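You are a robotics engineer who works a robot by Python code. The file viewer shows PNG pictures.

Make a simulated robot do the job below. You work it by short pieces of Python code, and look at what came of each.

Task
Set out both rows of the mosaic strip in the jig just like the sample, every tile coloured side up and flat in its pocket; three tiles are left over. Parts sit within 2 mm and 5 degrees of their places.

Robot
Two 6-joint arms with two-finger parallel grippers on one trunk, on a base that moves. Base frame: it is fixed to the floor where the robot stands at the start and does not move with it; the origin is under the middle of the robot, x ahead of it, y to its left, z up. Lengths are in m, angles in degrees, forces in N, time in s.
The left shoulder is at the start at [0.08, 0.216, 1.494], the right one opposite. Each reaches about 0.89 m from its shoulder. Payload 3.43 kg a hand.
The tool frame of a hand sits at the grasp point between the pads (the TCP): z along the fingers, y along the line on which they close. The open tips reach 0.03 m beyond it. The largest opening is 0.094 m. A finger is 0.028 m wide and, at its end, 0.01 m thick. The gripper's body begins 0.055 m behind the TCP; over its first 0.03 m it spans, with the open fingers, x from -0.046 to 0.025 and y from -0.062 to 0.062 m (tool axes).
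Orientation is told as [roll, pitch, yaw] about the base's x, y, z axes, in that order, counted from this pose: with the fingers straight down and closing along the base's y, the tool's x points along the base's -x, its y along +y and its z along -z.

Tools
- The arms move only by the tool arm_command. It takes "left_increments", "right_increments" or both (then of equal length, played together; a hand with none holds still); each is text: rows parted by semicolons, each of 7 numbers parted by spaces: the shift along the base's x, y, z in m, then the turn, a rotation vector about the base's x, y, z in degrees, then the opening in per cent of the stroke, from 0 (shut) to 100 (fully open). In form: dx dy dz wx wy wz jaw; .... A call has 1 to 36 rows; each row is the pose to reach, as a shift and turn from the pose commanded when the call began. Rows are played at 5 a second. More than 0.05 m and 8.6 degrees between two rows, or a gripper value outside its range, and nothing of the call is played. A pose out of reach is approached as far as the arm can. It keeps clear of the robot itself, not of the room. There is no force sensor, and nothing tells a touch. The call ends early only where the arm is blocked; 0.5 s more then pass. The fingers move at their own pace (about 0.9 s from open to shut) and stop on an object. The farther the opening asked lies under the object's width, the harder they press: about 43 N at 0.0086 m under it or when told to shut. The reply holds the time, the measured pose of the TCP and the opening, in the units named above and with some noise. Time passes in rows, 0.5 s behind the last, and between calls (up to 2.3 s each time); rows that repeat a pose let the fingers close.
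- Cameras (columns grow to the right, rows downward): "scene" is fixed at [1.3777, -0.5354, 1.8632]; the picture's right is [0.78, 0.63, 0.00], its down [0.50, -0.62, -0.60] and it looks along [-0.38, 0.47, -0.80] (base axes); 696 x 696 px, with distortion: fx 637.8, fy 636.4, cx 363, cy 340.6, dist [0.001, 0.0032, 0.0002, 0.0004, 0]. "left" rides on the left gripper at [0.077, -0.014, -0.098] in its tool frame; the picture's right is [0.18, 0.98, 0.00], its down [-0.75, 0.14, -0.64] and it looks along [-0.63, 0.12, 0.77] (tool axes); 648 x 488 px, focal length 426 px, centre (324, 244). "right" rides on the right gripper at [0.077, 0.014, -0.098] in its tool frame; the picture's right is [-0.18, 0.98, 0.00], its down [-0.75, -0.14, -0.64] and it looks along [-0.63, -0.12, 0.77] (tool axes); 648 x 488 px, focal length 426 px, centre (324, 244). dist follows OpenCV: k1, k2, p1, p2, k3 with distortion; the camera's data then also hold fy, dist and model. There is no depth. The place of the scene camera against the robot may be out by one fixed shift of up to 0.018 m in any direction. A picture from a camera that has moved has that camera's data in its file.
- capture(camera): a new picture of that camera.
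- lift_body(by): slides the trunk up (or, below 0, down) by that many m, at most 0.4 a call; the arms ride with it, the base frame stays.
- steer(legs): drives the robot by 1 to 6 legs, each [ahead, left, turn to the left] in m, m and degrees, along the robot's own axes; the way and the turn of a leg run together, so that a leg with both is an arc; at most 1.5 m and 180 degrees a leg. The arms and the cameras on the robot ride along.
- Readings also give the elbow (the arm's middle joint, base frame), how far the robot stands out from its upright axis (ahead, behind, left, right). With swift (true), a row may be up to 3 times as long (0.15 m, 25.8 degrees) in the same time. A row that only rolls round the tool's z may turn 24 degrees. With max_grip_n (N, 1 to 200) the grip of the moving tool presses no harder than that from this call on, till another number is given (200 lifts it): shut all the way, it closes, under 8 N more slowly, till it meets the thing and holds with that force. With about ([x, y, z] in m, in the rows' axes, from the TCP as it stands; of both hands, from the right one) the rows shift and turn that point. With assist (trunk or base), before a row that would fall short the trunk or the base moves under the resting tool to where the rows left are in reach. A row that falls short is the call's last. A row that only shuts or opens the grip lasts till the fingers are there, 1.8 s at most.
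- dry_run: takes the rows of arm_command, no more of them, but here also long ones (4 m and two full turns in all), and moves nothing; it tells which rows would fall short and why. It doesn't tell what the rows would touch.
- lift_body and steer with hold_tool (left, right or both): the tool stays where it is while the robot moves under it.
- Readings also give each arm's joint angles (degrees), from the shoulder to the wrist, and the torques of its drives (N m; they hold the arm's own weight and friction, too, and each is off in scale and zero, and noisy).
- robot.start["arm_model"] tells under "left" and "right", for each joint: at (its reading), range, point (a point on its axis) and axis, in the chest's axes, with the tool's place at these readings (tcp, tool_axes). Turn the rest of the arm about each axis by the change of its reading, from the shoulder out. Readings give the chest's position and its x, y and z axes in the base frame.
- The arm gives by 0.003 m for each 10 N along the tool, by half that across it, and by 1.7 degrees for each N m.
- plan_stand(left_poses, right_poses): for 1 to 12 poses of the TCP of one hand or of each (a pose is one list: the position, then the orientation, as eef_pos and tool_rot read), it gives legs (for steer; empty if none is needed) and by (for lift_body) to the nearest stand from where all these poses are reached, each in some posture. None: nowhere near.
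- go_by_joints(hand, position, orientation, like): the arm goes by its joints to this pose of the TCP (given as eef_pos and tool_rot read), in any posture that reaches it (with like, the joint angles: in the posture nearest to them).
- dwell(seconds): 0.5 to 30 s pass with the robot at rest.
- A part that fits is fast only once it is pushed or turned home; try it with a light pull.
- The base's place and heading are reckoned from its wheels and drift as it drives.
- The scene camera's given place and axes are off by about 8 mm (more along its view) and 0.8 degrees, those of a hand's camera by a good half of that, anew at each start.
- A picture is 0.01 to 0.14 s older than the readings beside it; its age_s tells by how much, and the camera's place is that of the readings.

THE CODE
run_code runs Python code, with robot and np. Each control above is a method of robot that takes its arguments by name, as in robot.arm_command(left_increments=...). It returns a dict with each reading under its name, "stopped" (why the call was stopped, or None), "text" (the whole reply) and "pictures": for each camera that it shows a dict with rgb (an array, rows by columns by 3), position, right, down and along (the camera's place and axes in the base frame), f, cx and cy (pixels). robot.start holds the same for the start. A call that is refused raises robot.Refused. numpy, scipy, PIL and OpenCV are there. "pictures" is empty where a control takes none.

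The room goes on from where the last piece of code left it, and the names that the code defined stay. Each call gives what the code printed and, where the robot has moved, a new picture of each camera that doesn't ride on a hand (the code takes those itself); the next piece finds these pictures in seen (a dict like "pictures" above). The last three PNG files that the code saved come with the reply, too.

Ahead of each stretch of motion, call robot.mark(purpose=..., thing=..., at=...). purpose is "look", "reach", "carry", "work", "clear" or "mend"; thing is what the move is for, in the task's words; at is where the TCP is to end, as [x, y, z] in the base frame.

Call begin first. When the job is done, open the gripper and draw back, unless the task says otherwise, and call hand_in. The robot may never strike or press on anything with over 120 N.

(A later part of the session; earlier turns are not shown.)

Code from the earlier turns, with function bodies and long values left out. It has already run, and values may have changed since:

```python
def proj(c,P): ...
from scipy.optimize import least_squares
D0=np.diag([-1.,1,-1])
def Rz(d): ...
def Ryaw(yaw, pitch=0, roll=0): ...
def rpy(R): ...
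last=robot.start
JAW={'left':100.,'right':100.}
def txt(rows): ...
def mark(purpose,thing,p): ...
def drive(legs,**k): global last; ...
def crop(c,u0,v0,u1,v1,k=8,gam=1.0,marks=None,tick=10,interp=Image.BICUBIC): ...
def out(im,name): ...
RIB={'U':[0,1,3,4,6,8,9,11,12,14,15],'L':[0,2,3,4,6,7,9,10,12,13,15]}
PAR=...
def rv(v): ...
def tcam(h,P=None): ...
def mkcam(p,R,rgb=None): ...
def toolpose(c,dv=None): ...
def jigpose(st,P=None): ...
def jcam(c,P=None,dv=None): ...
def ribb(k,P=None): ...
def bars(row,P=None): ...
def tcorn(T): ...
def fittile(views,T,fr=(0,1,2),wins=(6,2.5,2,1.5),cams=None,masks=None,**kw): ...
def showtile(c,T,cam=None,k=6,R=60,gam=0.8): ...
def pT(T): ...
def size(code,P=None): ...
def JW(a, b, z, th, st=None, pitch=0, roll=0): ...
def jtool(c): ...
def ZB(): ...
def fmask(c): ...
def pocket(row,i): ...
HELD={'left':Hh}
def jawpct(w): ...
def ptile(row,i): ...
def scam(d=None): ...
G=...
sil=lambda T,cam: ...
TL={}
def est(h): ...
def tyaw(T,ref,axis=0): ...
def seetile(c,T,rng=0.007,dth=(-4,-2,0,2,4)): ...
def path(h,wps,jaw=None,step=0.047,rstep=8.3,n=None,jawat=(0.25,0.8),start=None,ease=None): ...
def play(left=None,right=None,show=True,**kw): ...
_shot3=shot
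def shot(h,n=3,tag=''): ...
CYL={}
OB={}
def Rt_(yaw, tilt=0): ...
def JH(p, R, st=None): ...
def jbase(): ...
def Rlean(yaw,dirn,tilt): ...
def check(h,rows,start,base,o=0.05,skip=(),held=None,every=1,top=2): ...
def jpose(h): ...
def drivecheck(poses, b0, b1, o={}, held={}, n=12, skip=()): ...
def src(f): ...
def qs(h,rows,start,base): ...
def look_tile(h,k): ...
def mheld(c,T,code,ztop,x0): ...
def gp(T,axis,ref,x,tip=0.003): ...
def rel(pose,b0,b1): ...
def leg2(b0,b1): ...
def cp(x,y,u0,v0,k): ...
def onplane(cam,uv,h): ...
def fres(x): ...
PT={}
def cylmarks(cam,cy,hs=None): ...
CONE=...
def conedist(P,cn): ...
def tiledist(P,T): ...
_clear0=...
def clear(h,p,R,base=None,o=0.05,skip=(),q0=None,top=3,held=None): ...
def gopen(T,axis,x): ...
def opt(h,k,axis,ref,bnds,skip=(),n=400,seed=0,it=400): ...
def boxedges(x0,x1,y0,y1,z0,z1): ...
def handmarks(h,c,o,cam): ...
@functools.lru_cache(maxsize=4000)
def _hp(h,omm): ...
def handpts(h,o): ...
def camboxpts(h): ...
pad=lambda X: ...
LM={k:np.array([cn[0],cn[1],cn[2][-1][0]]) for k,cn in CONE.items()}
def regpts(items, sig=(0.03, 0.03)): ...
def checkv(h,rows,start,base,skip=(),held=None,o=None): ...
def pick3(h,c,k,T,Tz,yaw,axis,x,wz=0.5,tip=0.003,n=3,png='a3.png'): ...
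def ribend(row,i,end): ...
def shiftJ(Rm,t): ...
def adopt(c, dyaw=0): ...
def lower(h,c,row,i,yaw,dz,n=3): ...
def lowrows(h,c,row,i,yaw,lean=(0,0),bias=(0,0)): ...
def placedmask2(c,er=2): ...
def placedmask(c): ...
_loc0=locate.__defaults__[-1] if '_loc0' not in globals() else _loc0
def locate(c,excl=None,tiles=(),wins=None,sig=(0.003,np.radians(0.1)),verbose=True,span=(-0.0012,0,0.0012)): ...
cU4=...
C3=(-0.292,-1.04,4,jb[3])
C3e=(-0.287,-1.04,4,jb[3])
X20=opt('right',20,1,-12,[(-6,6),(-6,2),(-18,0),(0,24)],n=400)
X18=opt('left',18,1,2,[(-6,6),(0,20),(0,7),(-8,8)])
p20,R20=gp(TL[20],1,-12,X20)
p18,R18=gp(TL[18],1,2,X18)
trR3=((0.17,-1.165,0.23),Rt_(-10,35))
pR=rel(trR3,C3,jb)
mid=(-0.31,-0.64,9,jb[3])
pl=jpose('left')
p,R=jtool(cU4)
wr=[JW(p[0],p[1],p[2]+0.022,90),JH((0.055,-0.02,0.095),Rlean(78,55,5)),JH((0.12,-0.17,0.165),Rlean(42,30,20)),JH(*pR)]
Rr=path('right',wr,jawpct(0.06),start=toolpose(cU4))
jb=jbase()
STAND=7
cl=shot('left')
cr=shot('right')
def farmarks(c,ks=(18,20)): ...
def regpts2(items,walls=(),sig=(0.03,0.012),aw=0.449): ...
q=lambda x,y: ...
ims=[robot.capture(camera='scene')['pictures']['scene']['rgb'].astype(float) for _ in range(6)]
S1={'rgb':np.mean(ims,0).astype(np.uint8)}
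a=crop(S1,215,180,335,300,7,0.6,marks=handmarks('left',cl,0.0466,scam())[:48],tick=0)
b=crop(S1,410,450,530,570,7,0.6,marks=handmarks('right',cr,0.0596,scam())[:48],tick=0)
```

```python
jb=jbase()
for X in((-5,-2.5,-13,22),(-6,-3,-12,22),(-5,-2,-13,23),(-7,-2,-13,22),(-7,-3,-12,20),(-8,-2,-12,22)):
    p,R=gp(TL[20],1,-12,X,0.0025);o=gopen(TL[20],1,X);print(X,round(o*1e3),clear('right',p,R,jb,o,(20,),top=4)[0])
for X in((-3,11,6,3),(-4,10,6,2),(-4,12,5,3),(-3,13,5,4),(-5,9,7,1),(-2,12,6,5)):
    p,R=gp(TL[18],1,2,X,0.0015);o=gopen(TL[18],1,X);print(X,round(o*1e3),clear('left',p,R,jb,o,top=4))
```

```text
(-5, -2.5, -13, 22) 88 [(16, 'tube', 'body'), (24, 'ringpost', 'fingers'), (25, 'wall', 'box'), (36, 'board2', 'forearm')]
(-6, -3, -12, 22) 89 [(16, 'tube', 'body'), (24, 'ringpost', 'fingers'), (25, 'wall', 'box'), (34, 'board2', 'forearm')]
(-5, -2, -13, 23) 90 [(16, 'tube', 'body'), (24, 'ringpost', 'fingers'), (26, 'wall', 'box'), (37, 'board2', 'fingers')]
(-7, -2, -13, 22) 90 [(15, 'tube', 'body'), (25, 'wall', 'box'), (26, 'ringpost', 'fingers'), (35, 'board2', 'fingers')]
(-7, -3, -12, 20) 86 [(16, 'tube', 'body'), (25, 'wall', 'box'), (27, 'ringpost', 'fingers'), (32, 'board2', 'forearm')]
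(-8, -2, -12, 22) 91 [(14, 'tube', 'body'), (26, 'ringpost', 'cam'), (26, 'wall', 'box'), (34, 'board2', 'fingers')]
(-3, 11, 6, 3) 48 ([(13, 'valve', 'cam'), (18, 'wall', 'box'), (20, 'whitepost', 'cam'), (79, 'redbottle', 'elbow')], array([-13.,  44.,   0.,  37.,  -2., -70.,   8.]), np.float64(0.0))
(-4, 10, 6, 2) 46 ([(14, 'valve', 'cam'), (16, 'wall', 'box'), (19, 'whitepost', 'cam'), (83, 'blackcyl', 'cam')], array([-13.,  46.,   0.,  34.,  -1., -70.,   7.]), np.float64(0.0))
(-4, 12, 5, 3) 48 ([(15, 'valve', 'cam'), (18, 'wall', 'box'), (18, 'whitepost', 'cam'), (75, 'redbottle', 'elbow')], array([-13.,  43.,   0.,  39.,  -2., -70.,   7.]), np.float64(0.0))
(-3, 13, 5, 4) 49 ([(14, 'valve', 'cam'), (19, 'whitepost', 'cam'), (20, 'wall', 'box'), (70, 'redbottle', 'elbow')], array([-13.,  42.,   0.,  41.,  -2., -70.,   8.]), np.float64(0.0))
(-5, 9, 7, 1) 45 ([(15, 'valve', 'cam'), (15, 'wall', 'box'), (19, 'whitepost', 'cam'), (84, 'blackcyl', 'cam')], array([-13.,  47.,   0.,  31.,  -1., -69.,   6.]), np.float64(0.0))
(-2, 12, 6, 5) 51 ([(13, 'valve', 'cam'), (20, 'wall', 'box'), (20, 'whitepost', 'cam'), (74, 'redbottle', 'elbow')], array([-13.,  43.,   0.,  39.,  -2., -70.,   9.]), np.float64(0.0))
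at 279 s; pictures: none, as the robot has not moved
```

```python
cr2=shot('right');cl2=shot('left')
out(np.hstack([crop(cl2,0,0,648,488,1,0.8,tick=0),crop(cr2,0,0,648,488,1,0.8,tick=0)]),'a1.png')
print(D0);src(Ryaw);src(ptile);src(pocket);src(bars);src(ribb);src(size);print(RIB);print(pT(TL[20]),pT(TL[18]));print(G[20],G[18])
print(jtool(cr),jtool(cr2));print(cr['dv'],cr2['dv']);print(jbase());print(JAW)
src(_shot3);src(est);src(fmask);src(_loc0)
```

```text
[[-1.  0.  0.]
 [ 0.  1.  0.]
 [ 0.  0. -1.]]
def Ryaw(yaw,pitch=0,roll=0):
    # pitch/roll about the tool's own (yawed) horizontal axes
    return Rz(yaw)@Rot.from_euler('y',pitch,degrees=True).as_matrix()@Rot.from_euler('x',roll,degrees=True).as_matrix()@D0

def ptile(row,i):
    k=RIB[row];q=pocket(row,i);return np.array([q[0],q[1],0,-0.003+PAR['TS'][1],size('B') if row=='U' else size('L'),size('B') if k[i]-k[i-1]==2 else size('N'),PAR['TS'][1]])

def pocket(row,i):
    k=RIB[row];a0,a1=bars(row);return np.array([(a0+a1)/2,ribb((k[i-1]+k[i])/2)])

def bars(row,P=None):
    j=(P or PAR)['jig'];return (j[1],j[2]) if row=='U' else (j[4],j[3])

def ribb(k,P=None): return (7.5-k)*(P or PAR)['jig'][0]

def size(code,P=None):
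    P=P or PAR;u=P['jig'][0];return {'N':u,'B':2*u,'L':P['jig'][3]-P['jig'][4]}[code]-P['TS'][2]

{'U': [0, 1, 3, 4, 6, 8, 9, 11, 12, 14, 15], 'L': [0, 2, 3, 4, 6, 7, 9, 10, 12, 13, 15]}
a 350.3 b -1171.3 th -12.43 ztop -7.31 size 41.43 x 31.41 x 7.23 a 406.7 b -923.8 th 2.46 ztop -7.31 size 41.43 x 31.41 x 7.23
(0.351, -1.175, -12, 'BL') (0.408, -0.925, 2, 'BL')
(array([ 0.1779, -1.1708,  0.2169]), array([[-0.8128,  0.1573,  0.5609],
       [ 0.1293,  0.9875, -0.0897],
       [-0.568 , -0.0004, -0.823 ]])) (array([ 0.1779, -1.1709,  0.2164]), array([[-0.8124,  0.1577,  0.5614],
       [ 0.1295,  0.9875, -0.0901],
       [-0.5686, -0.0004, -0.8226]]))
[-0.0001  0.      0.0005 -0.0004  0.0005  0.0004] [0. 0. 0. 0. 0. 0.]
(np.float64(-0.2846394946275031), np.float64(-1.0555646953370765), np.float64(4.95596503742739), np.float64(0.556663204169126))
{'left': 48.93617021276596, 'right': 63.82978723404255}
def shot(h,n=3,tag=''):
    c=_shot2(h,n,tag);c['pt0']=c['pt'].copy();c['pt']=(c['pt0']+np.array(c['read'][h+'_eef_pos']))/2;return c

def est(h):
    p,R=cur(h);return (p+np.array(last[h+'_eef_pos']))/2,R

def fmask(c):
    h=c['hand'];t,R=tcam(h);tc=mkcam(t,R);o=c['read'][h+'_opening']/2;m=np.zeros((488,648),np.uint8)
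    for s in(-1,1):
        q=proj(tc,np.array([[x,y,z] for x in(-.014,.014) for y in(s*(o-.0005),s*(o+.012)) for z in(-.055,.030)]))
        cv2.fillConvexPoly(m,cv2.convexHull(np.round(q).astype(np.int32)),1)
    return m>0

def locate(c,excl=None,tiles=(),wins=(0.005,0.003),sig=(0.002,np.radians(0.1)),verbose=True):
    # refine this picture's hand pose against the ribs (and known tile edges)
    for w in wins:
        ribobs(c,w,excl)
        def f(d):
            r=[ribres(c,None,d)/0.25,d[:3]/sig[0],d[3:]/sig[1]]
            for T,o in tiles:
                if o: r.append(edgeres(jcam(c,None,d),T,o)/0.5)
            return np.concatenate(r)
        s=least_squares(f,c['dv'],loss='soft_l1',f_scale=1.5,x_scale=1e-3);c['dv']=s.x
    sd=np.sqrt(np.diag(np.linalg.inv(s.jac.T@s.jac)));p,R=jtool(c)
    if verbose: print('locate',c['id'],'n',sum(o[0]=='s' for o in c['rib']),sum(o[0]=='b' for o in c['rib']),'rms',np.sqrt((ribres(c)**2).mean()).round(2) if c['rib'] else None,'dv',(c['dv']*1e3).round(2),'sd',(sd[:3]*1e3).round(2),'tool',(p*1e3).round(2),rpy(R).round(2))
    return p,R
at 279 s; pictures: a1.png
```

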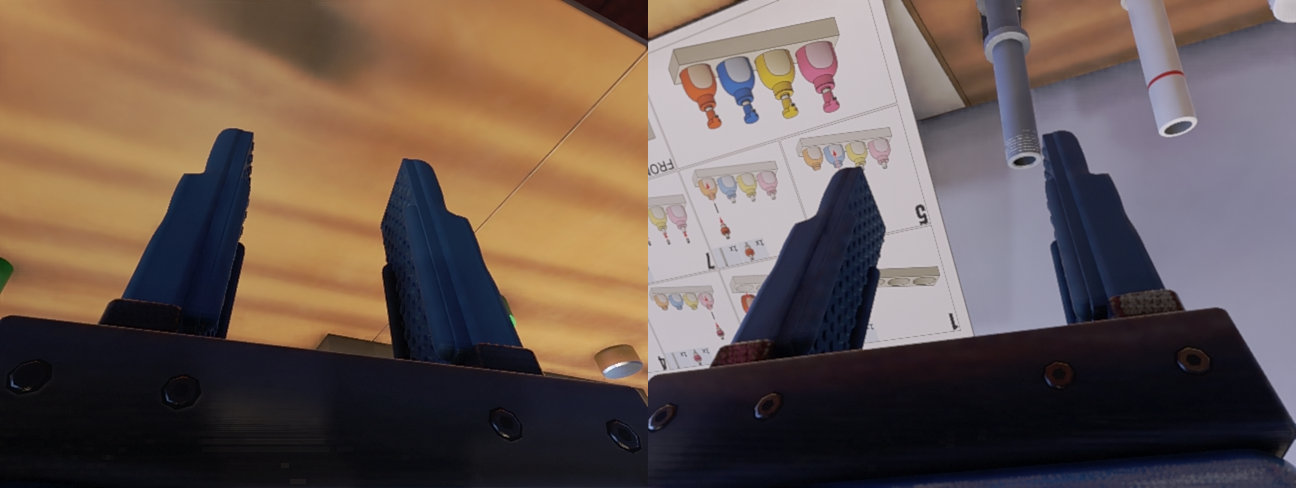

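```python
s=robot.capture(camera='scene')['pictures']['scene']
from PIL import Image
out(crop(s,0,0,696,696,1,0.9,tick=0),'a1.png')
out(crop(cr2,280,0,440,120,6,0.6,tick=20),'a2.png')
print(CONE);print(OB);print(CYL);print(LM);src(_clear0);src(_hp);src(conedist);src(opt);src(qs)
```

```text
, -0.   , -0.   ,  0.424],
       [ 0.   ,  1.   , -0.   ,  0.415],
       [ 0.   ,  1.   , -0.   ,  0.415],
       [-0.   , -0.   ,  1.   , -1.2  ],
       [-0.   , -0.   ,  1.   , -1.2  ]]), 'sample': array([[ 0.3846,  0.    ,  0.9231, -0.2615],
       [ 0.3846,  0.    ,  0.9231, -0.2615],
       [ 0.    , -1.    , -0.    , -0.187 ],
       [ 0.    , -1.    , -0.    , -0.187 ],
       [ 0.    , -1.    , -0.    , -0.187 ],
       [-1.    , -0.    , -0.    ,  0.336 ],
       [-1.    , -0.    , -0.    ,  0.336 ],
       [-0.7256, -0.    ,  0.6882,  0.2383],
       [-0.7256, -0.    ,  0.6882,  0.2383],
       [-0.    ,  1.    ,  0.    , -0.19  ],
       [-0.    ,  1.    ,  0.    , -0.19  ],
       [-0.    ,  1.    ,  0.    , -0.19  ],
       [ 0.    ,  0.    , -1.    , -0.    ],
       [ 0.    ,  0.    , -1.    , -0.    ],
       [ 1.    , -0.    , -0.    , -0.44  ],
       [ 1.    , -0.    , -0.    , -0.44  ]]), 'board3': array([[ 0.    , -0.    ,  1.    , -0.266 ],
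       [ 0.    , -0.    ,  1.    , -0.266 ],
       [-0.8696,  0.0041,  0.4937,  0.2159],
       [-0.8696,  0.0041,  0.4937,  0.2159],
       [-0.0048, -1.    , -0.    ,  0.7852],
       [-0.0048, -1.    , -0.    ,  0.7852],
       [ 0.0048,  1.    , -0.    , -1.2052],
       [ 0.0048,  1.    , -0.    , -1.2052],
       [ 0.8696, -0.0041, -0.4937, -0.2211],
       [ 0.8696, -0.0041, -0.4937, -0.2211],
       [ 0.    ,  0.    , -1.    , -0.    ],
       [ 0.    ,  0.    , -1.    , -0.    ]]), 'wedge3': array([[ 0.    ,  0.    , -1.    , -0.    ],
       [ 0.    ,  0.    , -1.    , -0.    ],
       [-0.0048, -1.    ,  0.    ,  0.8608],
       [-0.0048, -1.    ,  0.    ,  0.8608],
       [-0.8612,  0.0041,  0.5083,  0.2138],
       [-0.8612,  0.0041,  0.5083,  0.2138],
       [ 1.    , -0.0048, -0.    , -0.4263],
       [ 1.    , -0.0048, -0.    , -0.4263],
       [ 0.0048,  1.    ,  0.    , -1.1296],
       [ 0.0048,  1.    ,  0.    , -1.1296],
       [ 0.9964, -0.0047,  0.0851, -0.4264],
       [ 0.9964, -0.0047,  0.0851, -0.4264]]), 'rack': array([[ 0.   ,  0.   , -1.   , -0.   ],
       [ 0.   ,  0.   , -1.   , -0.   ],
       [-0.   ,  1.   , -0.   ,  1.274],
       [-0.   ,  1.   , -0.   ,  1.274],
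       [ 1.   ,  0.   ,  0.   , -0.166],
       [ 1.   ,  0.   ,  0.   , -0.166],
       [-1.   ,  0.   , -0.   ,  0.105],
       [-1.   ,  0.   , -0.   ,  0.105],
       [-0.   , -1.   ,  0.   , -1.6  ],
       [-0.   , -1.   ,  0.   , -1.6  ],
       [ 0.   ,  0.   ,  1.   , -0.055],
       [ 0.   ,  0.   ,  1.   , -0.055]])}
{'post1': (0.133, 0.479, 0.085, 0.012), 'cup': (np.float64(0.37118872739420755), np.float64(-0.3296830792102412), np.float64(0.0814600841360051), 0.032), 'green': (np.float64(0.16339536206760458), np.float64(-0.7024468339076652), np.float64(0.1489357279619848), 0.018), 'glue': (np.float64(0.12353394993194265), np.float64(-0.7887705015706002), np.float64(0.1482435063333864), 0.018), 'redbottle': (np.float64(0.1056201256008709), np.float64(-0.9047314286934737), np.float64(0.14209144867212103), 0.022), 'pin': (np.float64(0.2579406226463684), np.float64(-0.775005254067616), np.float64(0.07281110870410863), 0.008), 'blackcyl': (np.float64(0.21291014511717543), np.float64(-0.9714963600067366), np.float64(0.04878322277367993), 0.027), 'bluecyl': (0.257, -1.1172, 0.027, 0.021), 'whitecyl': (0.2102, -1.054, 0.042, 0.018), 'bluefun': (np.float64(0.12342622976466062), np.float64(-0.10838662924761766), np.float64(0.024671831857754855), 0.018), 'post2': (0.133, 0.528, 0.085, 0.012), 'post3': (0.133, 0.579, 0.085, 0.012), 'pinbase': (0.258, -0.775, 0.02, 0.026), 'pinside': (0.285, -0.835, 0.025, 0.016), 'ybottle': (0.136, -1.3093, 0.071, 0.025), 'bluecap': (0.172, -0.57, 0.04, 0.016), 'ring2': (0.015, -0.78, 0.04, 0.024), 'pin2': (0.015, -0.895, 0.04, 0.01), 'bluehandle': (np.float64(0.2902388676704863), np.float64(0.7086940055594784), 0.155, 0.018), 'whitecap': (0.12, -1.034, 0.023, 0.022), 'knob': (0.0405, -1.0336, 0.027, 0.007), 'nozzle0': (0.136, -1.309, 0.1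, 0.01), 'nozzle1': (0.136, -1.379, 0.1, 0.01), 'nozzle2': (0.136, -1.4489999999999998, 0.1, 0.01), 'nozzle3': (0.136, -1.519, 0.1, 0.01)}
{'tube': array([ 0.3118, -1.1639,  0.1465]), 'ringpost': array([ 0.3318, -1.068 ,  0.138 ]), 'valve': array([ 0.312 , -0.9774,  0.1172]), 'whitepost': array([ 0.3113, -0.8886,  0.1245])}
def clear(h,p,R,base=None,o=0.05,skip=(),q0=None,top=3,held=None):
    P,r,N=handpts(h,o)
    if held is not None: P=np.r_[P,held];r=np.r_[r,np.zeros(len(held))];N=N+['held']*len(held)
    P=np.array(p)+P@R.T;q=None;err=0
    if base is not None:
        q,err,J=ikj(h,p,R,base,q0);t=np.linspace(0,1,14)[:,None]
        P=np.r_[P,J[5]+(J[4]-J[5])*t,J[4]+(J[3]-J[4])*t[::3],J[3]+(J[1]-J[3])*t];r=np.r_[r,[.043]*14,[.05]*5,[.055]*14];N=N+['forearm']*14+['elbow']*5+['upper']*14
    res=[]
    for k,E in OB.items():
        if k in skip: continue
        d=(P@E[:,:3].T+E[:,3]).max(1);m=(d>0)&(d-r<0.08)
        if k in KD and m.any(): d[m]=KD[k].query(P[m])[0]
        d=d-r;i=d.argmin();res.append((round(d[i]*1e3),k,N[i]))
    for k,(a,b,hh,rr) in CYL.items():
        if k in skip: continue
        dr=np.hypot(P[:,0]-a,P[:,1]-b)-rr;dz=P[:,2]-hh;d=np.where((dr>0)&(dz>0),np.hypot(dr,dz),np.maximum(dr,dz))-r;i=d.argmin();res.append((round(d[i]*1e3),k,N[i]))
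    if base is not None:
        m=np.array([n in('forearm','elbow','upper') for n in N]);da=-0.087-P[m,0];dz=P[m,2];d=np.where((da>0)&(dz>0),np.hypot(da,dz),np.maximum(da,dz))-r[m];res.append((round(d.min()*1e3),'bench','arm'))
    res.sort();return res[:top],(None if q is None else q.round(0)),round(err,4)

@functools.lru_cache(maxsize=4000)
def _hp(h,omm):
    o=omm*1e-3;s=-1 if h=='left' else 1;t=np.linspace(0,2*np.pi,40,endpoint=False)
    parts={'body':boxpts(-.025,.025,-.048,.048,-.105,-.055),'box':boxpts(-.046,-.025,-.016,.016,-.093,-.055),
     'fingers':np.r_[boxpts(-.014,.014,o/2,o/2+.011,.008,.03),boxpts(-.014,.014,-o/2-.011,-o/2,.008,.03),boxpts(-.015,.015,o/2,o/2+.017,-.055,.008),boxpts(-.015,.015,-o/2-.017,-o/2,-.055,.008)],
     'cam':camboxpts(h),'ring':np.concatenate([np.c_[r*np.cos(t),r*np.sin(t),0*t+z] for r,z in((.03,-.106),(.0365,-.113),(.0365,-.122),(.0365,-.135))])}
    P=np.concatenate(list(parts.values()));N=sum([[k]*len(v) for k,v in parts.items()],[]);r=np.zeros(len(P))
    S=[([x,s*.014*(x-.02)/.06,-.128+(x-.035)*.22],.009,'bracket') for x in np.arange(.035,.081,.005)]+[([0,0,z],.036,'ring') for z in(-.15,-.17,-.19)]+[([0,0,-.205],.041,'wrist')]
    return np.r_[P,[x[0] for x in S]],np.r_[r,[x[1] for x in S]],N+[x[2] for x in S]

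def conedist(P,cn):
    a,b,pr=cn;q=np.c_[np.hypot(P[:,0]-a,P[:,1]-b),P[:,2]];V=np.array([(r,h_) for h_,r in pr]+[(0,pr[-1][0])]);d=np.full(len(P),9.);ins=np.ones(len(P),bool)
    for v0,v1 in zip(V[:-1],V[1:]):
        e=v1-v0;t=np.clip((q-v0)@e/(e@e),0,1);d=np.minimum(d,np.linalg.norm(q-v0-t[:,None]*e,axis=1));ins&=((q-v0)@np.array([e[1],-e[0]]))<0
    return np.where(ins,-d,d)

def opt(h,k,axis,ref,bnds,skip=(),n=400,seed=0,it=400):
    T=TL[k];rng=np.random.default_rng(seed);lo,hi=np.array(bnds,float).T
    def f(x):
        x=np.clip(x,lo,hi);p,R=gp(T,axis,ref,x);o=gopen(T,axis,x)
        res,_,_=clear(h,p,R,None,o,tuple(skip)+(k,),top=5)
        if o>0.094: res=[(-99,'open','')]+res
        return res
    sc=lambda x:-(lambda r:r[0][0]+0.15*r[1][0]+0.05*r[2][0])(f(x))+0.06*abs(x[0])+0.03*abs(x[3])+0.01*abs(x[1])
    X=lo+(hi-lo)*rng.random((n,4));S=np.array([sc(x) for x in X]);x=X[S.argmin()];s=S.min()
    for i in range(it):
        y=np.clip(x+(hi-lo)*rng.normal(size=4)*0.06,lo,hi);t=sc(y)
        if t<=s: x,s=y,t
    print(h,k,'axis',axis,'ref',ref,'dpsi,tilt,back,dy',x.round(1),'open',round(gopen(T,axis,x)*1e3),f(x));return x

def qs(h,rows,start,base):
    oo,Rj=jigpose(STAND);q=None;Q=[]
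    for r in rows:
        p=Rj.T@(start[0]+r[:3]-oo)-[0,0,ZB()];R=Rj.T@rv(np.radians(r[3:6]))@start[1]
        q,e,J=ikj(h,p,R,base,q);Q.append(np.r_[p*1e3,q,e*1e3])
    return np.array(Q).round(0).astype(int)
at 279 s; pictures: a1.png, a2.png
```

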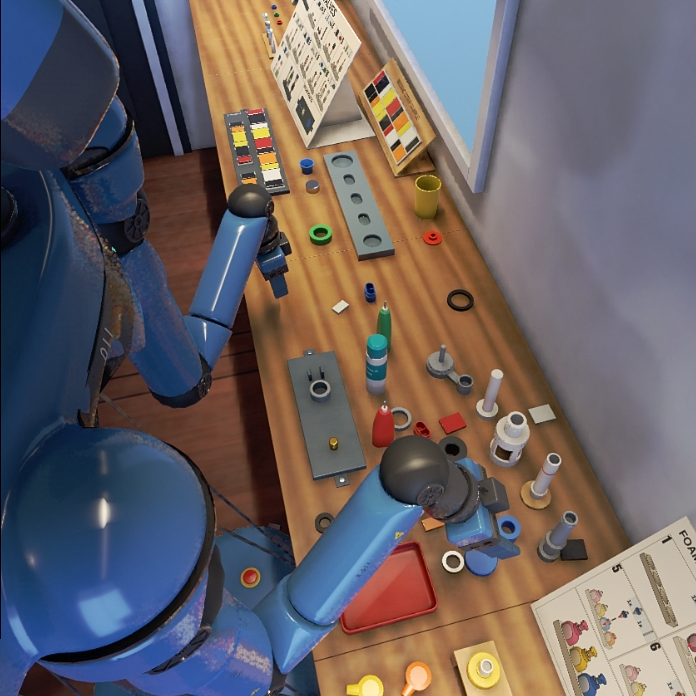

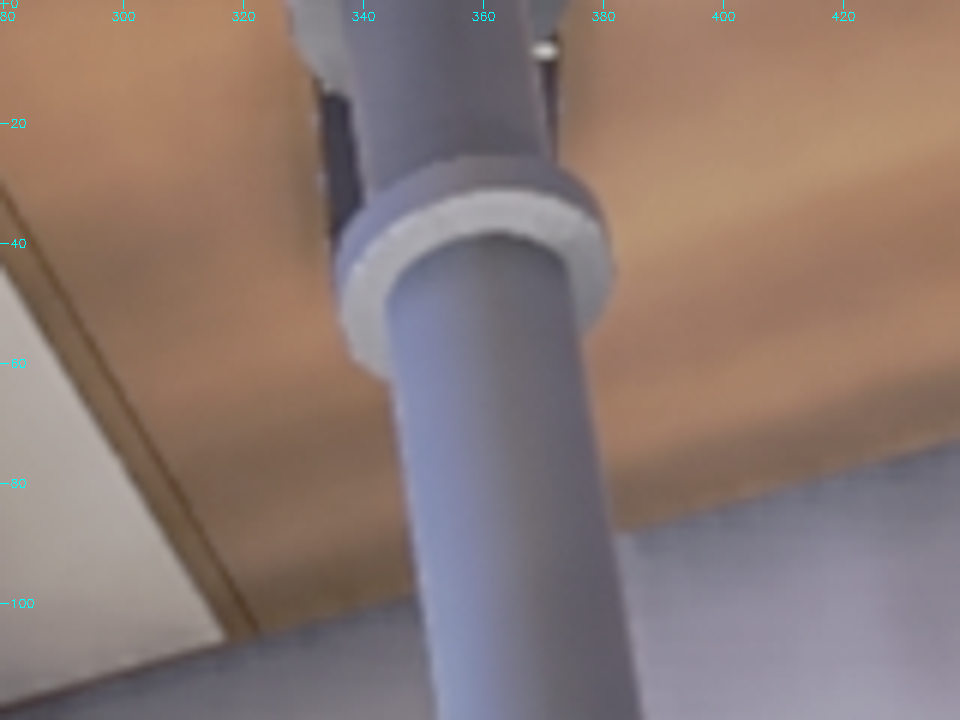

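```python
x20=np.array([-6,-3,-12,22.]);T=TL[20]
p,R=gp(T,1,-12,x20,0.0025);o20=gopen(T,1,x20);print(p,rpy(R),o20,clear('right',p,R,jbase(),o20,(20,),top=6))
y=tyaw(T,-12,1)+x20[0]
print(y,CONE)
def way20(p,y,x,hov=0.015):
    return [JH((0.30,p[1]+0.004,0.222),Rt_(y+2,23)),JH((0.366,p[1]-0.002,0.175),Rt_(y,x[1]+6)),JH(p+[0.002,0,0.08],Rt_(y,x[1]+1)),JH(p+[0,0,hov],Rt_(y,x[1]))]
rows=path('right',way20(p,y,x20),jawpct(o20),start=toolpose(cr),jawat=(0.1,0.5),step=0.035)
checkv('right',rows,toolpose(cr),jbase(),(20,))
```

```text
[ 0.3701 -1.1547  0.0332] [  0.       3.     -18.4299] 0.0888458318442778 ([(16, 'tube', 'body'), (24, 'ringpost', 'fingers'), (25, 'wall', 'box'), (34, 'board2', 'forearm'), (87, 'wedge2', 'forearm'), (92, 'bluecyl', 'fingers')], array([ -6.,  41.,   0.,  44.,   1., -87.,  29.]), np.float64(0.0))
-18.42993912986512 {'tube': (0.3118, -1.1639, [(0, 0.0178), (0.015, 0.0178), (0.059, 0.016), (0.1465, 0.011)]), 'ringpost': (0.3318, -1.068, [(0, 0.026), (0.005, 0.026), (0.138, 0.0107)]), 'valve': (0.312, -0.9774, [(0, 0.0285), (0.0815, 0.0275), (0.1172, 0.0156)]), 'whitepost': (0.3113, -0.8886, [(0, 0.02), (0.011, 0.02), (0.1245, 0.0098)])}
[  194. -1167.   232.] [  0. -33. -10.] [   2.  135. -107.   23.] 0.0 [(103, 'tube', 'fingers'), (129, 'board2', 'fingers'), (129, 'rack', 'elbow')]
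[  222. -1160.   231.] [  0. -31. -12.] [   8.  129. -109.   24.] 0.0 [(84, 'tube', 'fingers'), (104, 'board2', 'fingers'), (111, 'ringpost', 'fingers')]
[  254. -1155.   228.] [  0. -28. -14.] [  13.  121. -110.   25.] 0.0 [(70, 'tube', 'fingers'), (87, 'board2', 'fingers'), (87, 'ringpost', 'fingers')]
[  284. -1151.   225.] [  0. -25. -15.] [  19.  114. -111.   27.] 0.0 [(56, 'tube', 'fingers'), (67, 'ringpost', 'fingers'), (70, 'board2', 'fingers')]
[  312. -1151.   219.] [  0. -20. -17.] [  24.  105. -112.   28.] 0.0 [(43, 'tube', 'fingers'), (47, 'board2', 'fingers'), (53, 'ringpost', 'fingers')]
[  343. -1154.   202.] [  0. -12. -18.] [  30.   92. -112.   28.] 0.0 [(24, 'board2', 'fingers'), (31, 'tube', 'fingers'), (43, 'ringpost', 'fingers')]
[  364. -1157.   180.] [  0.  -5. -18.] [  36.   79. -111.   29.] 0.0 [(15, 'board2', 'fingers'), (31, 'tube', 'fingers'), (39, 'wall', 'box')]
[  370. -1156.   152.] [ -0.  -1. -18.] [  38.   71. -108.   29.] 0.0 [(17, 'board2', 'fingers'), (30, 'tube', 'fingers'), (31, 'wall', 'box')]
[  372. -1155.   118.] [ -0.   2. -18.] [  39.   63. -103.   29.] 0.0 [(19, 'board2', 'fingers'), (25, 'wall', 'box'), (28, 'tube', 'fingers')]
[  372. -1155.    86.] [ -0.   2. -18.] [ 39.  56. -97.  29.] 0.0 [(20, 'tube', 'body'), (24, 'board2', 'fingers'), (24, 'wall', 'box')]
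[  371. -1155.    62.] [ -0.   3. -18.] [ 39.  51. -93.  29.] 0.0 [(18, 'tube', 'body'), (24, 'wall', 'box'), (28, 'board2', 'fingers')]
[  370. -1155.    51.] [ -0.   3. -18.] [ 40.  48. -91.  29.] 0.0 [(17, 'tube', 'body'), (24, 'wall', 'box'), (26, 'ringpost', 'fingers')]
[  370. -1155.    48.] [ -0.   3. -18.] [ 40.  48. -90.  29.] 0.0 [(17, 'tube', 'body'), (25, 'wall', 'box'), (26, 'ringpost', 'fingers')]
at 279 s; pictures: none, as the robot has not moved
```

```python
DH={'left':D0.copy(),'right':D0.copy()}
def hcam(c):
    # camera in the level 'hand frame' (origin TCP; level when the tile was gripped)
    t,R=tcam(c['hand']);D=DH[c['hand']];return mkcam(D@t,D@R,c['rgb'])
def placepose(h,row,i,yaw,dz):
    H=HELD[h];y=yaw-np.degrees(H[2]);q=pocket(row,i)-Rz(y)[:2,:2]@H[:2];o,Rj=jigpose(STAND)
    return o+Rj@np.array([q[0],q[1],dz-(H[3]-H[6])]),Rj@Rz(y)@DH[h]
def heldj(c,H):
    p,R=jtool(c);Rh=R@DH[c['hand']].T;q=p+Rh@np.array([H[0],H[1],H[3]-H[6]]);return q,np.degrees(np.arctan2(Rh[1,0],Rh[0,0]))+np.degrees(H[2])
def heldpts(h):
    P=np.vstack(tcorn(HELD[h]));return P@DH[h]
def way20(p,y,x,hov=0.015):
    return [JH((0.295,p[1]+0.014,0.222),Rt_(y+2,23)),JH((0.364,p[1]+0.009,0.175),Rt_(y,x[1]+6)),JH(p+[0.002,0.003,0.08],Rt_(y,x[1]+1)),JH(p+[0,0,hov],Rt_(y,x[1]))]
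rows=path('right',way20(p,y,x20),jawpct(o20),start=toolpose(cr),jawat=(0.1,0.5),step=0.035)
checkv('right',rows,toolpose(cr),jbase(),(20,))
# where would the tile and the posts appear along the way?
o,Rj=jigpose(STAND);t,Rc=tcam('right')
for k in (6,7,8,9,12):
    pp=Rj.T@(toolpose(cr)[0]+rows[k,:3]-o);RR=Rj.T@rv(np.radians(rows[k,3:6]))@toolpose(cr)[1];cam=mkcam(pp+RR@t,RR@Rc)
    print(k,(cam['position']*1e3).round(),proj(cam,tcorn(TL[20])[0]).round().tolist(),proj(cam,np.array([0.3118,-1.1639,ZB()+.059])).round(),proj(cam,LM['tube']+[0,0,ZB()]).round())
```

```text
[  193. -1165.   232.] [  0. -33. -10.] [   2.  135. -108.   23.] 0.0 [(104, 'tube', 'fingers'), (129, 'rack', 'elbow'), (130, 'board2', 'fingers')]
[  220. -1156.   231.] [  0. -31. -12.] [   8.  129. -109.   25.] 0.0 [(87, 'tube', 'fingers'), (106, 'board2', 'fingers'), (110, 'ringpost', 'fingers')]
[  252. -1147.   228.] [  0. -28. -14.] [  13.  121. -111.   26.] 0.0 [(72, 'tube', 'fingers'), (86, 'ringpost', 'fingers'), (90, 'board2', 'fingers')]
[  281. -1142.   224.] [  0. -25. -15.] [  19.  113. -111.   28.] 0.0 [(55, 'tube', 'fingers'), (65, 'ringpost', 'fingers'), (77, 'board2', 'fingers')]
[  310. -1140.   218.] [  0. -19. -17.] [  24.  104. -112.   29.] 0.0 [(40, 'tube', 'fingers'), (49, 'ringpost', 'fingers'), (56, 'board2', 'fingers')]
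[  341. -1141.   201.] [  0. -12. -18.] [  31.   91. -112.   30.] 0.0 [(24, 'tube', 'fingers'), (35, 'ringpost', 'fingers'), (37, 'board2', 'fingers')]
[  362. -1145.   179.] [  0.  -4. -18.] [  36.   78. -111.   30.] 0.0 [(21, 'tube', 'fingers'), (27, 'board2', 'fingers'), (33, 'ringpost', 'fingers')]
[  369. -1149.   151.] [ -0.  -1. -18.] [  38.   70. -107.   30.] 0.0 [(23, 'board2', 'fingers'), (25, 'tube', 'fingers'), (31, 'wall', 'box')]
[  372. -1152.   118.] [ -0.   2. -18.] [  39.   62. -103.   30.] 0.0 [(22, 'board2', 'fingers'), (25, 'wall', 'box'), (26, 'tube', 'fingers')]
[  372. -1153.    86.] [ -0.   2. -18.] [ 39.  56. -97.  29.] 0.0 [(20, 'tube', 'body'), (24, 'wall', 'box'), (26, 'board2', 'fingers')]
[  371. -1154.    62.] [ -0.   3. -18.] [ 40.  51. -93.  29.] 0.0 [(18, 'tube', 'body'), (24, 'wall', 'box'), (28, 'ringpost', 'fingers')]
[  370. -1155.    51.] [ -0.   3. -18.] [ 40.  48. -91.  29.] 0.0 [(17, 'tube', 'body'), (25, 'wall', 'box'), (26, 'ringpost', 'fingers')]
[  370. -1155.    48.] [ -0.   3. -18.] [ 40.  48. -90.  29.] 0.0 [(17, 'tube', 'body'), (25, 'wall', 'box'), (26, 'ringpost', 'fingers')]
6 [  289. -1100.   255.] [[298.0, 70.0], [251.0, 84.0], [222.0, 15.0], [274.0, -3.0]] [215.  -4.] [165.  77.]
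7 [  300. -1106.   233.] [[301.0, 91.0], [250.0, 107.0], [218.0, 32.0], [275.0, 13.0]] [208.   7.] [133.  90.]
8 [  308. -1110.   202.] [[302.0, 118.0], [244.0, 134.0], [209.0, 53.0], [272.0, 32.0]] [191.  24.] [ 67. 127.]
9 [  309. -1111.   172.] [[301.0, 146.0], [236.0, 164.0], [195.0, 75.0], [267.0, 51.0]] [167.  46.] [-60. 223.]
12 [  308. -1114.   135.] [[303.0, 190.0], [227.0, 210.0], [177.0, 110.0], [263.0, 83.0]] [128.  90.] [-592.  672.]
at 279 s; pictures: none, as the robot has not moved
```

```python
import itertools
def verts(E):
    E=np.unique(E.round(6),axis=0);V=[]
    for i,j,k in itertools.combinations(range(len(E)),3):
        A=E[[i,j,k],:3]
        if abs(np.linalg.det(A))<1e-4: continue
        x=np.linalg.solve(A,-E[[i,j,k],3])
        if (E[:,:3]@x+E[:,3]).max()<1e-5: V.append((x,{i,j,k}))
    return V
def edges(name):
    V=verts(OB[name]);return [(a[0],b[0]) for a,b in itertools.combinations(V,2) if len(a[1]&b[1])>=2]
print(np.array([v[0] for v in verts(OB['board2'])]).round(3))
def ovl(c,cam=None):
    cam=cam or jcam(c);mk=[]
    for nm in('board2','wedge2'):
        for a,b in edges(nm):
            P=a+(b-a)*np.linspace(0,1,30)[:,None]+[0,0,ZB()];ok=(P-cam['position'])@cam['along']>0.02
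            if ok.sum()>1: mk.append(proj(cam,P[ok])[[0,-1]])
    mk.append(proj(cam,np.array([[0.449,-1.3,ZB()],[0.449,-0.85,ZB()]])))
    for k,(a,b,pr) in CONE.items():
        t=np.linspace(0,2*np.pi,13)
        for hh,r in (pr[0],pr[-1]):
            P=np.c_[a+r*np.cos(t),b+r*np.sin(t),0*t+hh+ZB()]
            if ((P-cam['position'])@cam['along']>0.02).all():
                q=proj(cam,P);mk+=[q[[i,i+1]] for i in range(12)]
    for k in(18,20):
        q=proj(cam,tcorn(TL[k])[0]);mk+=[q[[i,(i+1)%4]] for i in range(4)]
    return [m for m in mk if np.abs(m).max()<3000]
out(crop(cr,0,0,648,400,2,0.8,marks=ovl(cr),tick=0),'a1.png')
```

```text
[[ 0.245 -1.653 -0.   ]
 [ 0.396 -1.656  0.266]
 [ 0.253 -1.233 -0.   ]
 [ 0.404 -1.236  0.266]
 [ 0.251 -1.653 -0.   ]
 [ 0.402 -1.656  0.266]
 [ 0.259 -1.233 -0.   ]
 [ 0.41  -1.236  0.266]]
at 279 s; pictures: a1.png
```

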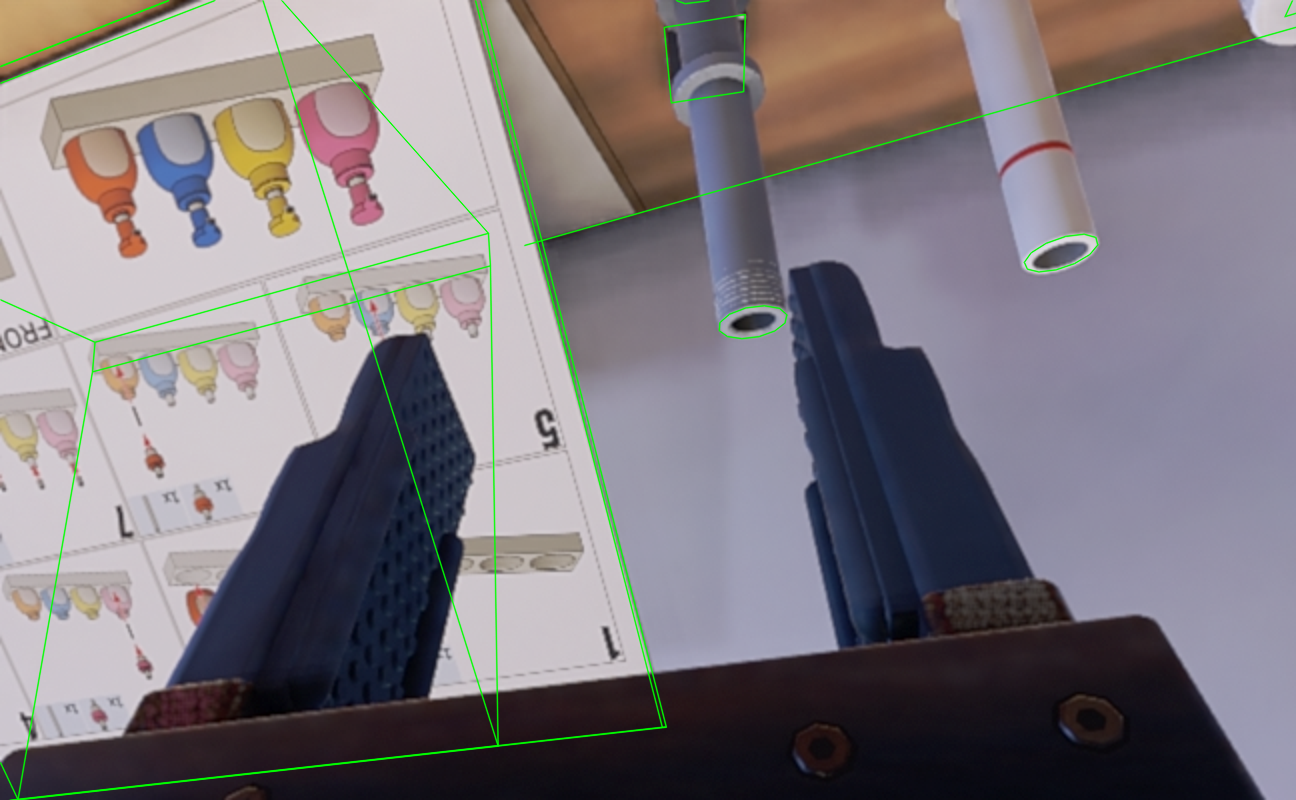

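```python
rows=path('right',way20(p,y,x20,0.018),jawpct(o20),start=toolpose(cr),jawat=(0.1,0.5),step=0.033)
print(check('right',rows,toolpose(cr),jbase(),0.06,(20,)))
mark('reach','black tile',JH(p,R)[0]);play(right=rows)
cr,T20=look_tile('right',20)
out(crop(cr,0,0,648,400,2,0.7,marks=ovl(cr),tick=0),'a2.png')
```

```text
right worst (17, 'tube', 'body') (25, 'wall', 'box') row 12 of 14 [ 0.37  -1.155  0.053] | max ik err 0.0 | end (17, 'tube', 'body') [ -6.  40.   0.  49.   1. -91.  29.]
17
right 14 rows ab [ 0.8149 -1.191   0.8666] rpy [ 0.05  2.78 32.57] open 0.0892 read-cam [ 0.0002 -0.0012  0.0019] chest z 1.3764 t 282.4
tile a 351.9 b -1170.6 th -12.34 zt rms 0.15 12 | z free: dz -0.03 0.66 | size [41.8  31.27] 0.2 | tool [  371.4 -1153.5    33.8] [  0.1   2.7 -18.6]
at 282 s; pictures: scene, a1.png, a2.png
```

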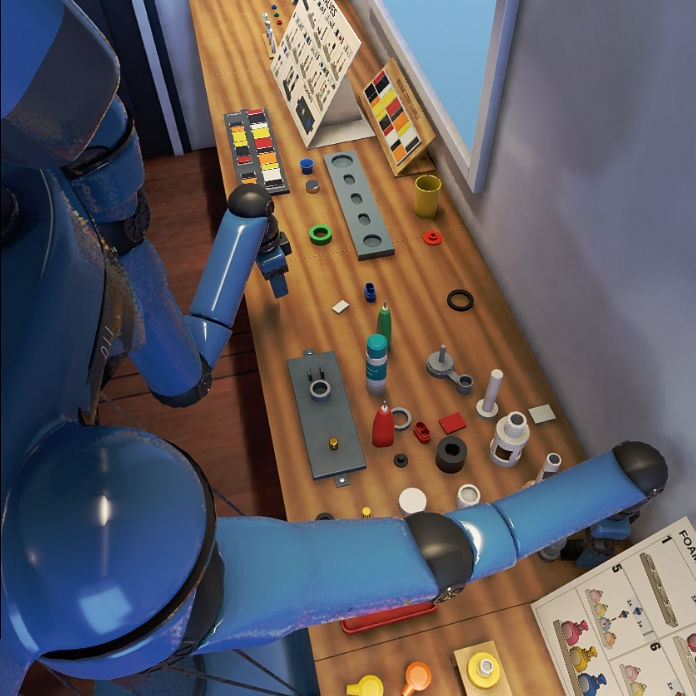

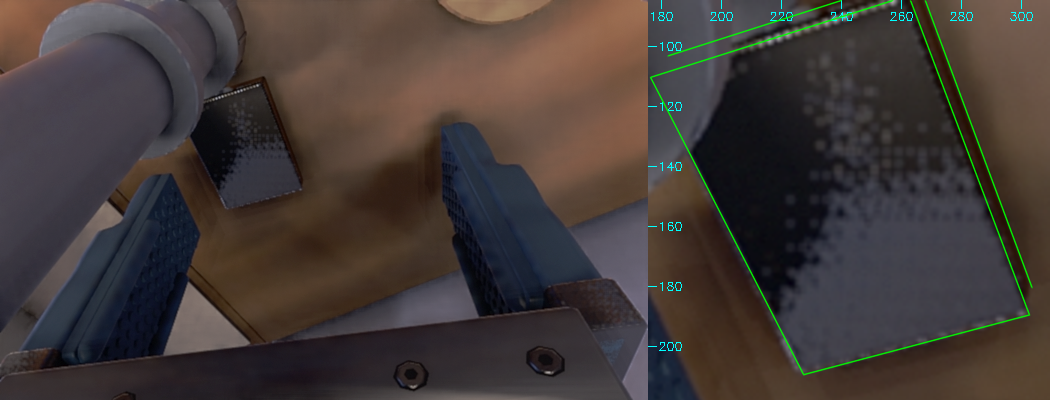

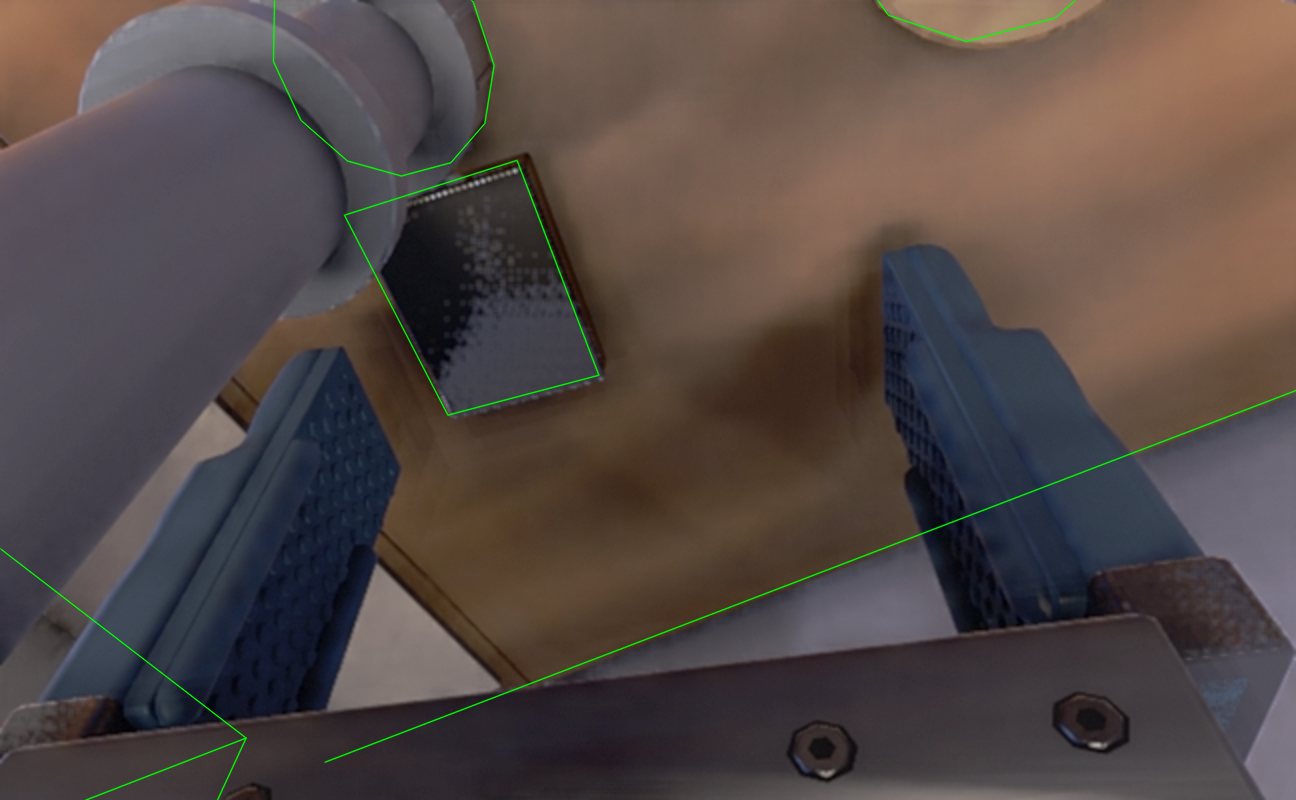

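```python
T20,Tz20,_=seetile(cr,T20)
for x in([-6,-3,-12,22],[-6,-3,-9,21],[-6,-3,-8,22],[-6,-2,-9,22],[-5,-3,-9,22]):
    x=np.array(x,float);pp,RR=gp(T20,1,-12,x,0.0025);print(x,gopen(T20,1,x),clear('right',pp,RR,jbase(),0.089,(20,),top=3)[0],'finger-tile gap',)
    # gap between the near finger's inner face and the tile
    P=(np.vstack(tcorn(T20))-[0,0,ZB()]-pp)@RR;print('   tile y range in tool',P[:,1].min().round(4),P[:,1].max().round(4),'x',P[:,0].min().round(4),P[:,0].max().round(4))
print(last['right_opening'])
```

```text
tile a 351.9 b -1170.6 th -12.34 zt rms 0.15 12 | z free: dz -0.03 0.66 | size [41.8  31.27] 0.2 | tool [  371.4 -1153.5    33.8] [  0.1   2.7 -18.6]
[ -6.  -3. -12.  22.] 0.0888458318442778 [(17, 'tube', 'body'), (23, 'wall', 'box'), (25, 'ringpost', 'fingers')] finger-tile gap
   tile y range in tool -0.0398 -0.0042 x -0.0103 0.0345
[-6. -3. -9. 21.] 0.08621866106467188 [(14, 'tube', 'body'), (23, 'ringpost', 'fingers'), (26, 'wall', 'box')] finger-tile gap
   tile y range in tool -0.0388 -0.0032 x -0.0133 0.0315
[-6. -3. -8. 22.] 0.08800960413813658 [(13, 'tube', 'body'), (21, 'ringpost', 'fingers'), (27, 'wall', 'box')] finger-tile gap
   tile y range in tool -0.0398 -0.0042 x -0.0143 0.0305
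[-6. -2. -9. 22.] 0.08821866106467188 [(13, 'tube', 'body'), (22, 'ringpost', 'fingers'), (28, 'wall', 'box')] finger-tile gap
   tile y range in tool -0.0398 -0.0042 x -0.0133 0.0314
[-5. -3. -9. 22.] 0.08741951592075209 [(14, 'tube', 'body'), (21, 'ringpost', 'fingers'), (26, 'wall', 'box')] finger-tile gap
   tile y range in tool -0.0395 -0.0045 x -0.0131 0.0312
0.0892
at 282 s; pictures: none, as the robot has not moved
```

```python
x20=np.array([-6,-3,-9,21.5])
g20,zt20=pick3('right',cr,20,T20,Tz20,-12,1,x20,wz=0.2,tip=0.0027)
print(zt20,jtool(g20)[0],rpy(jtool(g20)[1]))
```

```text
right inc [-0.0017 -0.0021 -0.015  -0.2205  0.176   0.2302 94.5168] [(14, 'tube', 'body'), (22, 'ringpost', 'fingers'), (26, 'wall', 'box')]
right 4 rows ab [ 0.8118 -1.1909  0.8539] rpy [-0.21  3.44 33.19] open 0.0311 read-cam [ 0.0007 -0.0005  0.001 ] chest z 1.3764 t 287.6
tool z 18.85 20.66 opening 0.0311
-0.027071669038018477 [ 0.3687 -1.1535  0.0207] [ -0.1638   3.4019 -17.9572]
at 288 s; pictures: scene, a3.png
```

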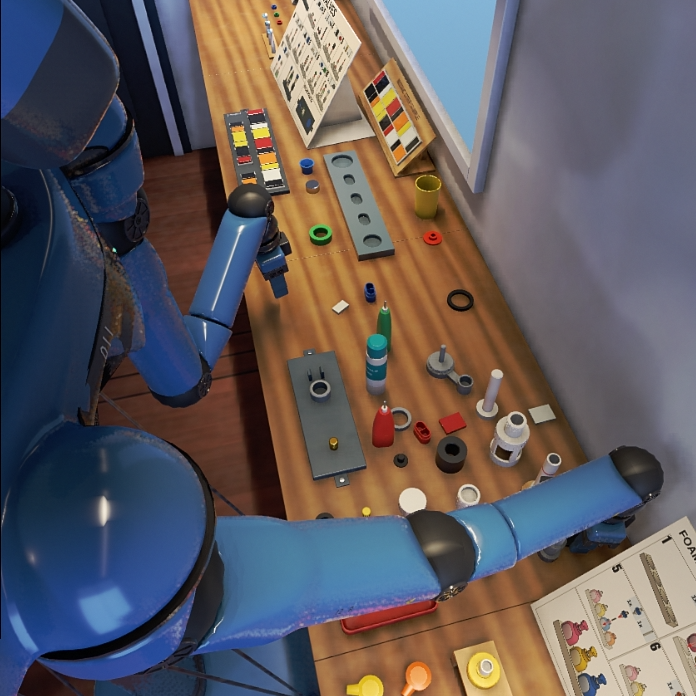

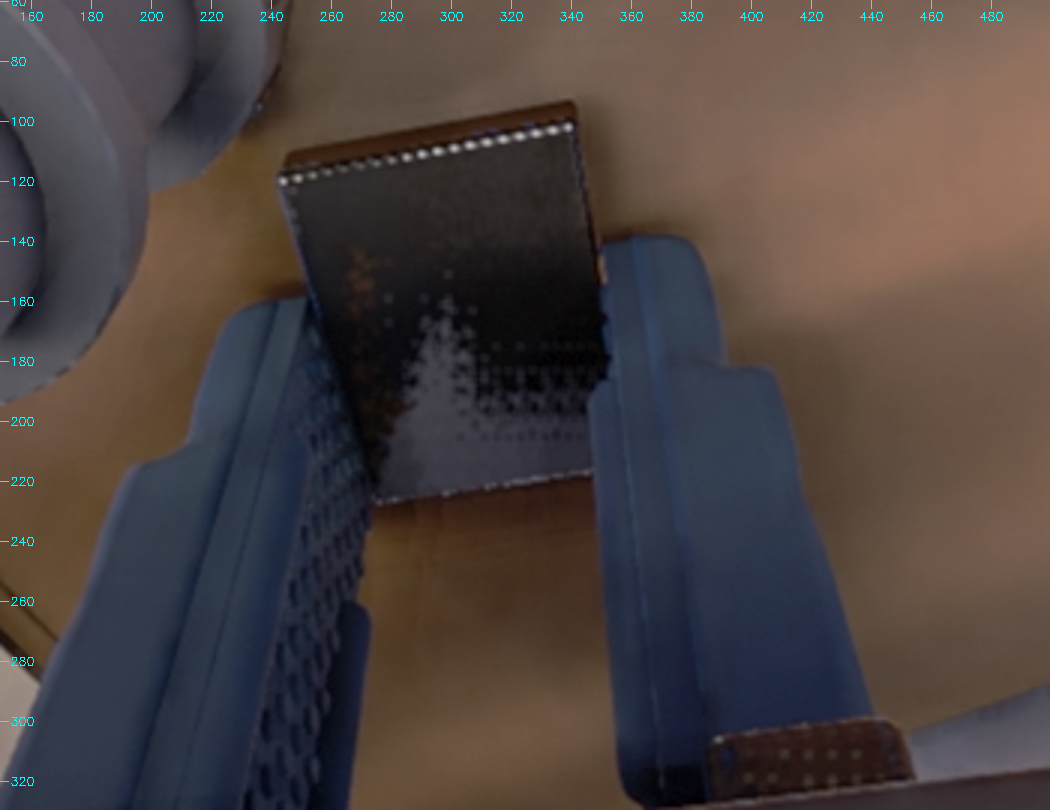

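```python
def mheld2(g,code,ztop,x0):
    h=g['hand'];p,R=jtool(g);yw=np.degrees(np.arctan2(-R[0,1],R[1,1]));D=Rz(yw).T@R
    tl=np.degrees(np.arctan2(D[0,2],-D[2,2]));DH[h]=Rt_(0,tl);print('tilt',round(tl,2),'yaw',round(yw,2))
    return mheld(g,None,code,ztop,x0)
H=mheld2(g20,'LB',zt20,-0.011);print(pT(H))
for zz in(-0.026,-0.027,-0.028):
    H2=H.copy();H2[3]=zz
    H3,O,e=fittile([g20],H2,(0,2,4,5),(3,2,1.5),cams=[hcam(g20)],masks=[fmask(g20)],nseg=5,minG=2.5,only=sil(H2,hcam(g20)));print(pT(H3),round(e,2),len(O[0]))
H3,O,e=fittile([g20],H,(0,1,2,3),(3,2,1.5),cams=[hcam(g20)],masks=[fmask(g20)],nseg=5,minG=2.5,only=sil(H,hcam(g20)));print('z free',pT(H3),round(e,2),len(O[0]))
out(showtile(g20,H,hcam(g20),R=90,k=5,gam=.7),'a1.png')
```

```text
tilt -3.4 yaw -17.95
[(np.float64(-15.77), 2, 0.01), (np.float64(-12.5), 0, nan), (np.float64(-9.3), 10, 0.6), (np.float64(-9.3), 10, 0.6), (np.float64(-6.85), 5, 0.02)]
held a -9.3 b 0.0 th -0.22 ztop -27.07 size 41.44 x 31.44 x 7.36 rms 0.6 10 | free width 41.87 0.11 x -9.19 th -0.34 | tip over bottom 4.44
a -9.3 b 0.0 th 0.03 ztop -27.07 size 41.44 x 31.44 x 7.36
a -9.7 b 0.0 th -0.89 ztop -26.00 size 41.51 x 31.00 x 7.36 0.28 12
a -9.2 b 0.0 th -0.66 ztop -27.00 size 41.84 x 31.22 x 7.36 0.16 12
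a -8.8 b 0.0 th -0.34 ztop -28.00 size 42.19 x 31.45 x 7.36 0.1 12
z free a -9.7 b 0.3 th -0.34 ztop -25.94 size 41.44 x 31.44 x 7.36 0.34 12
at 288 s; pictures: a1.png
```

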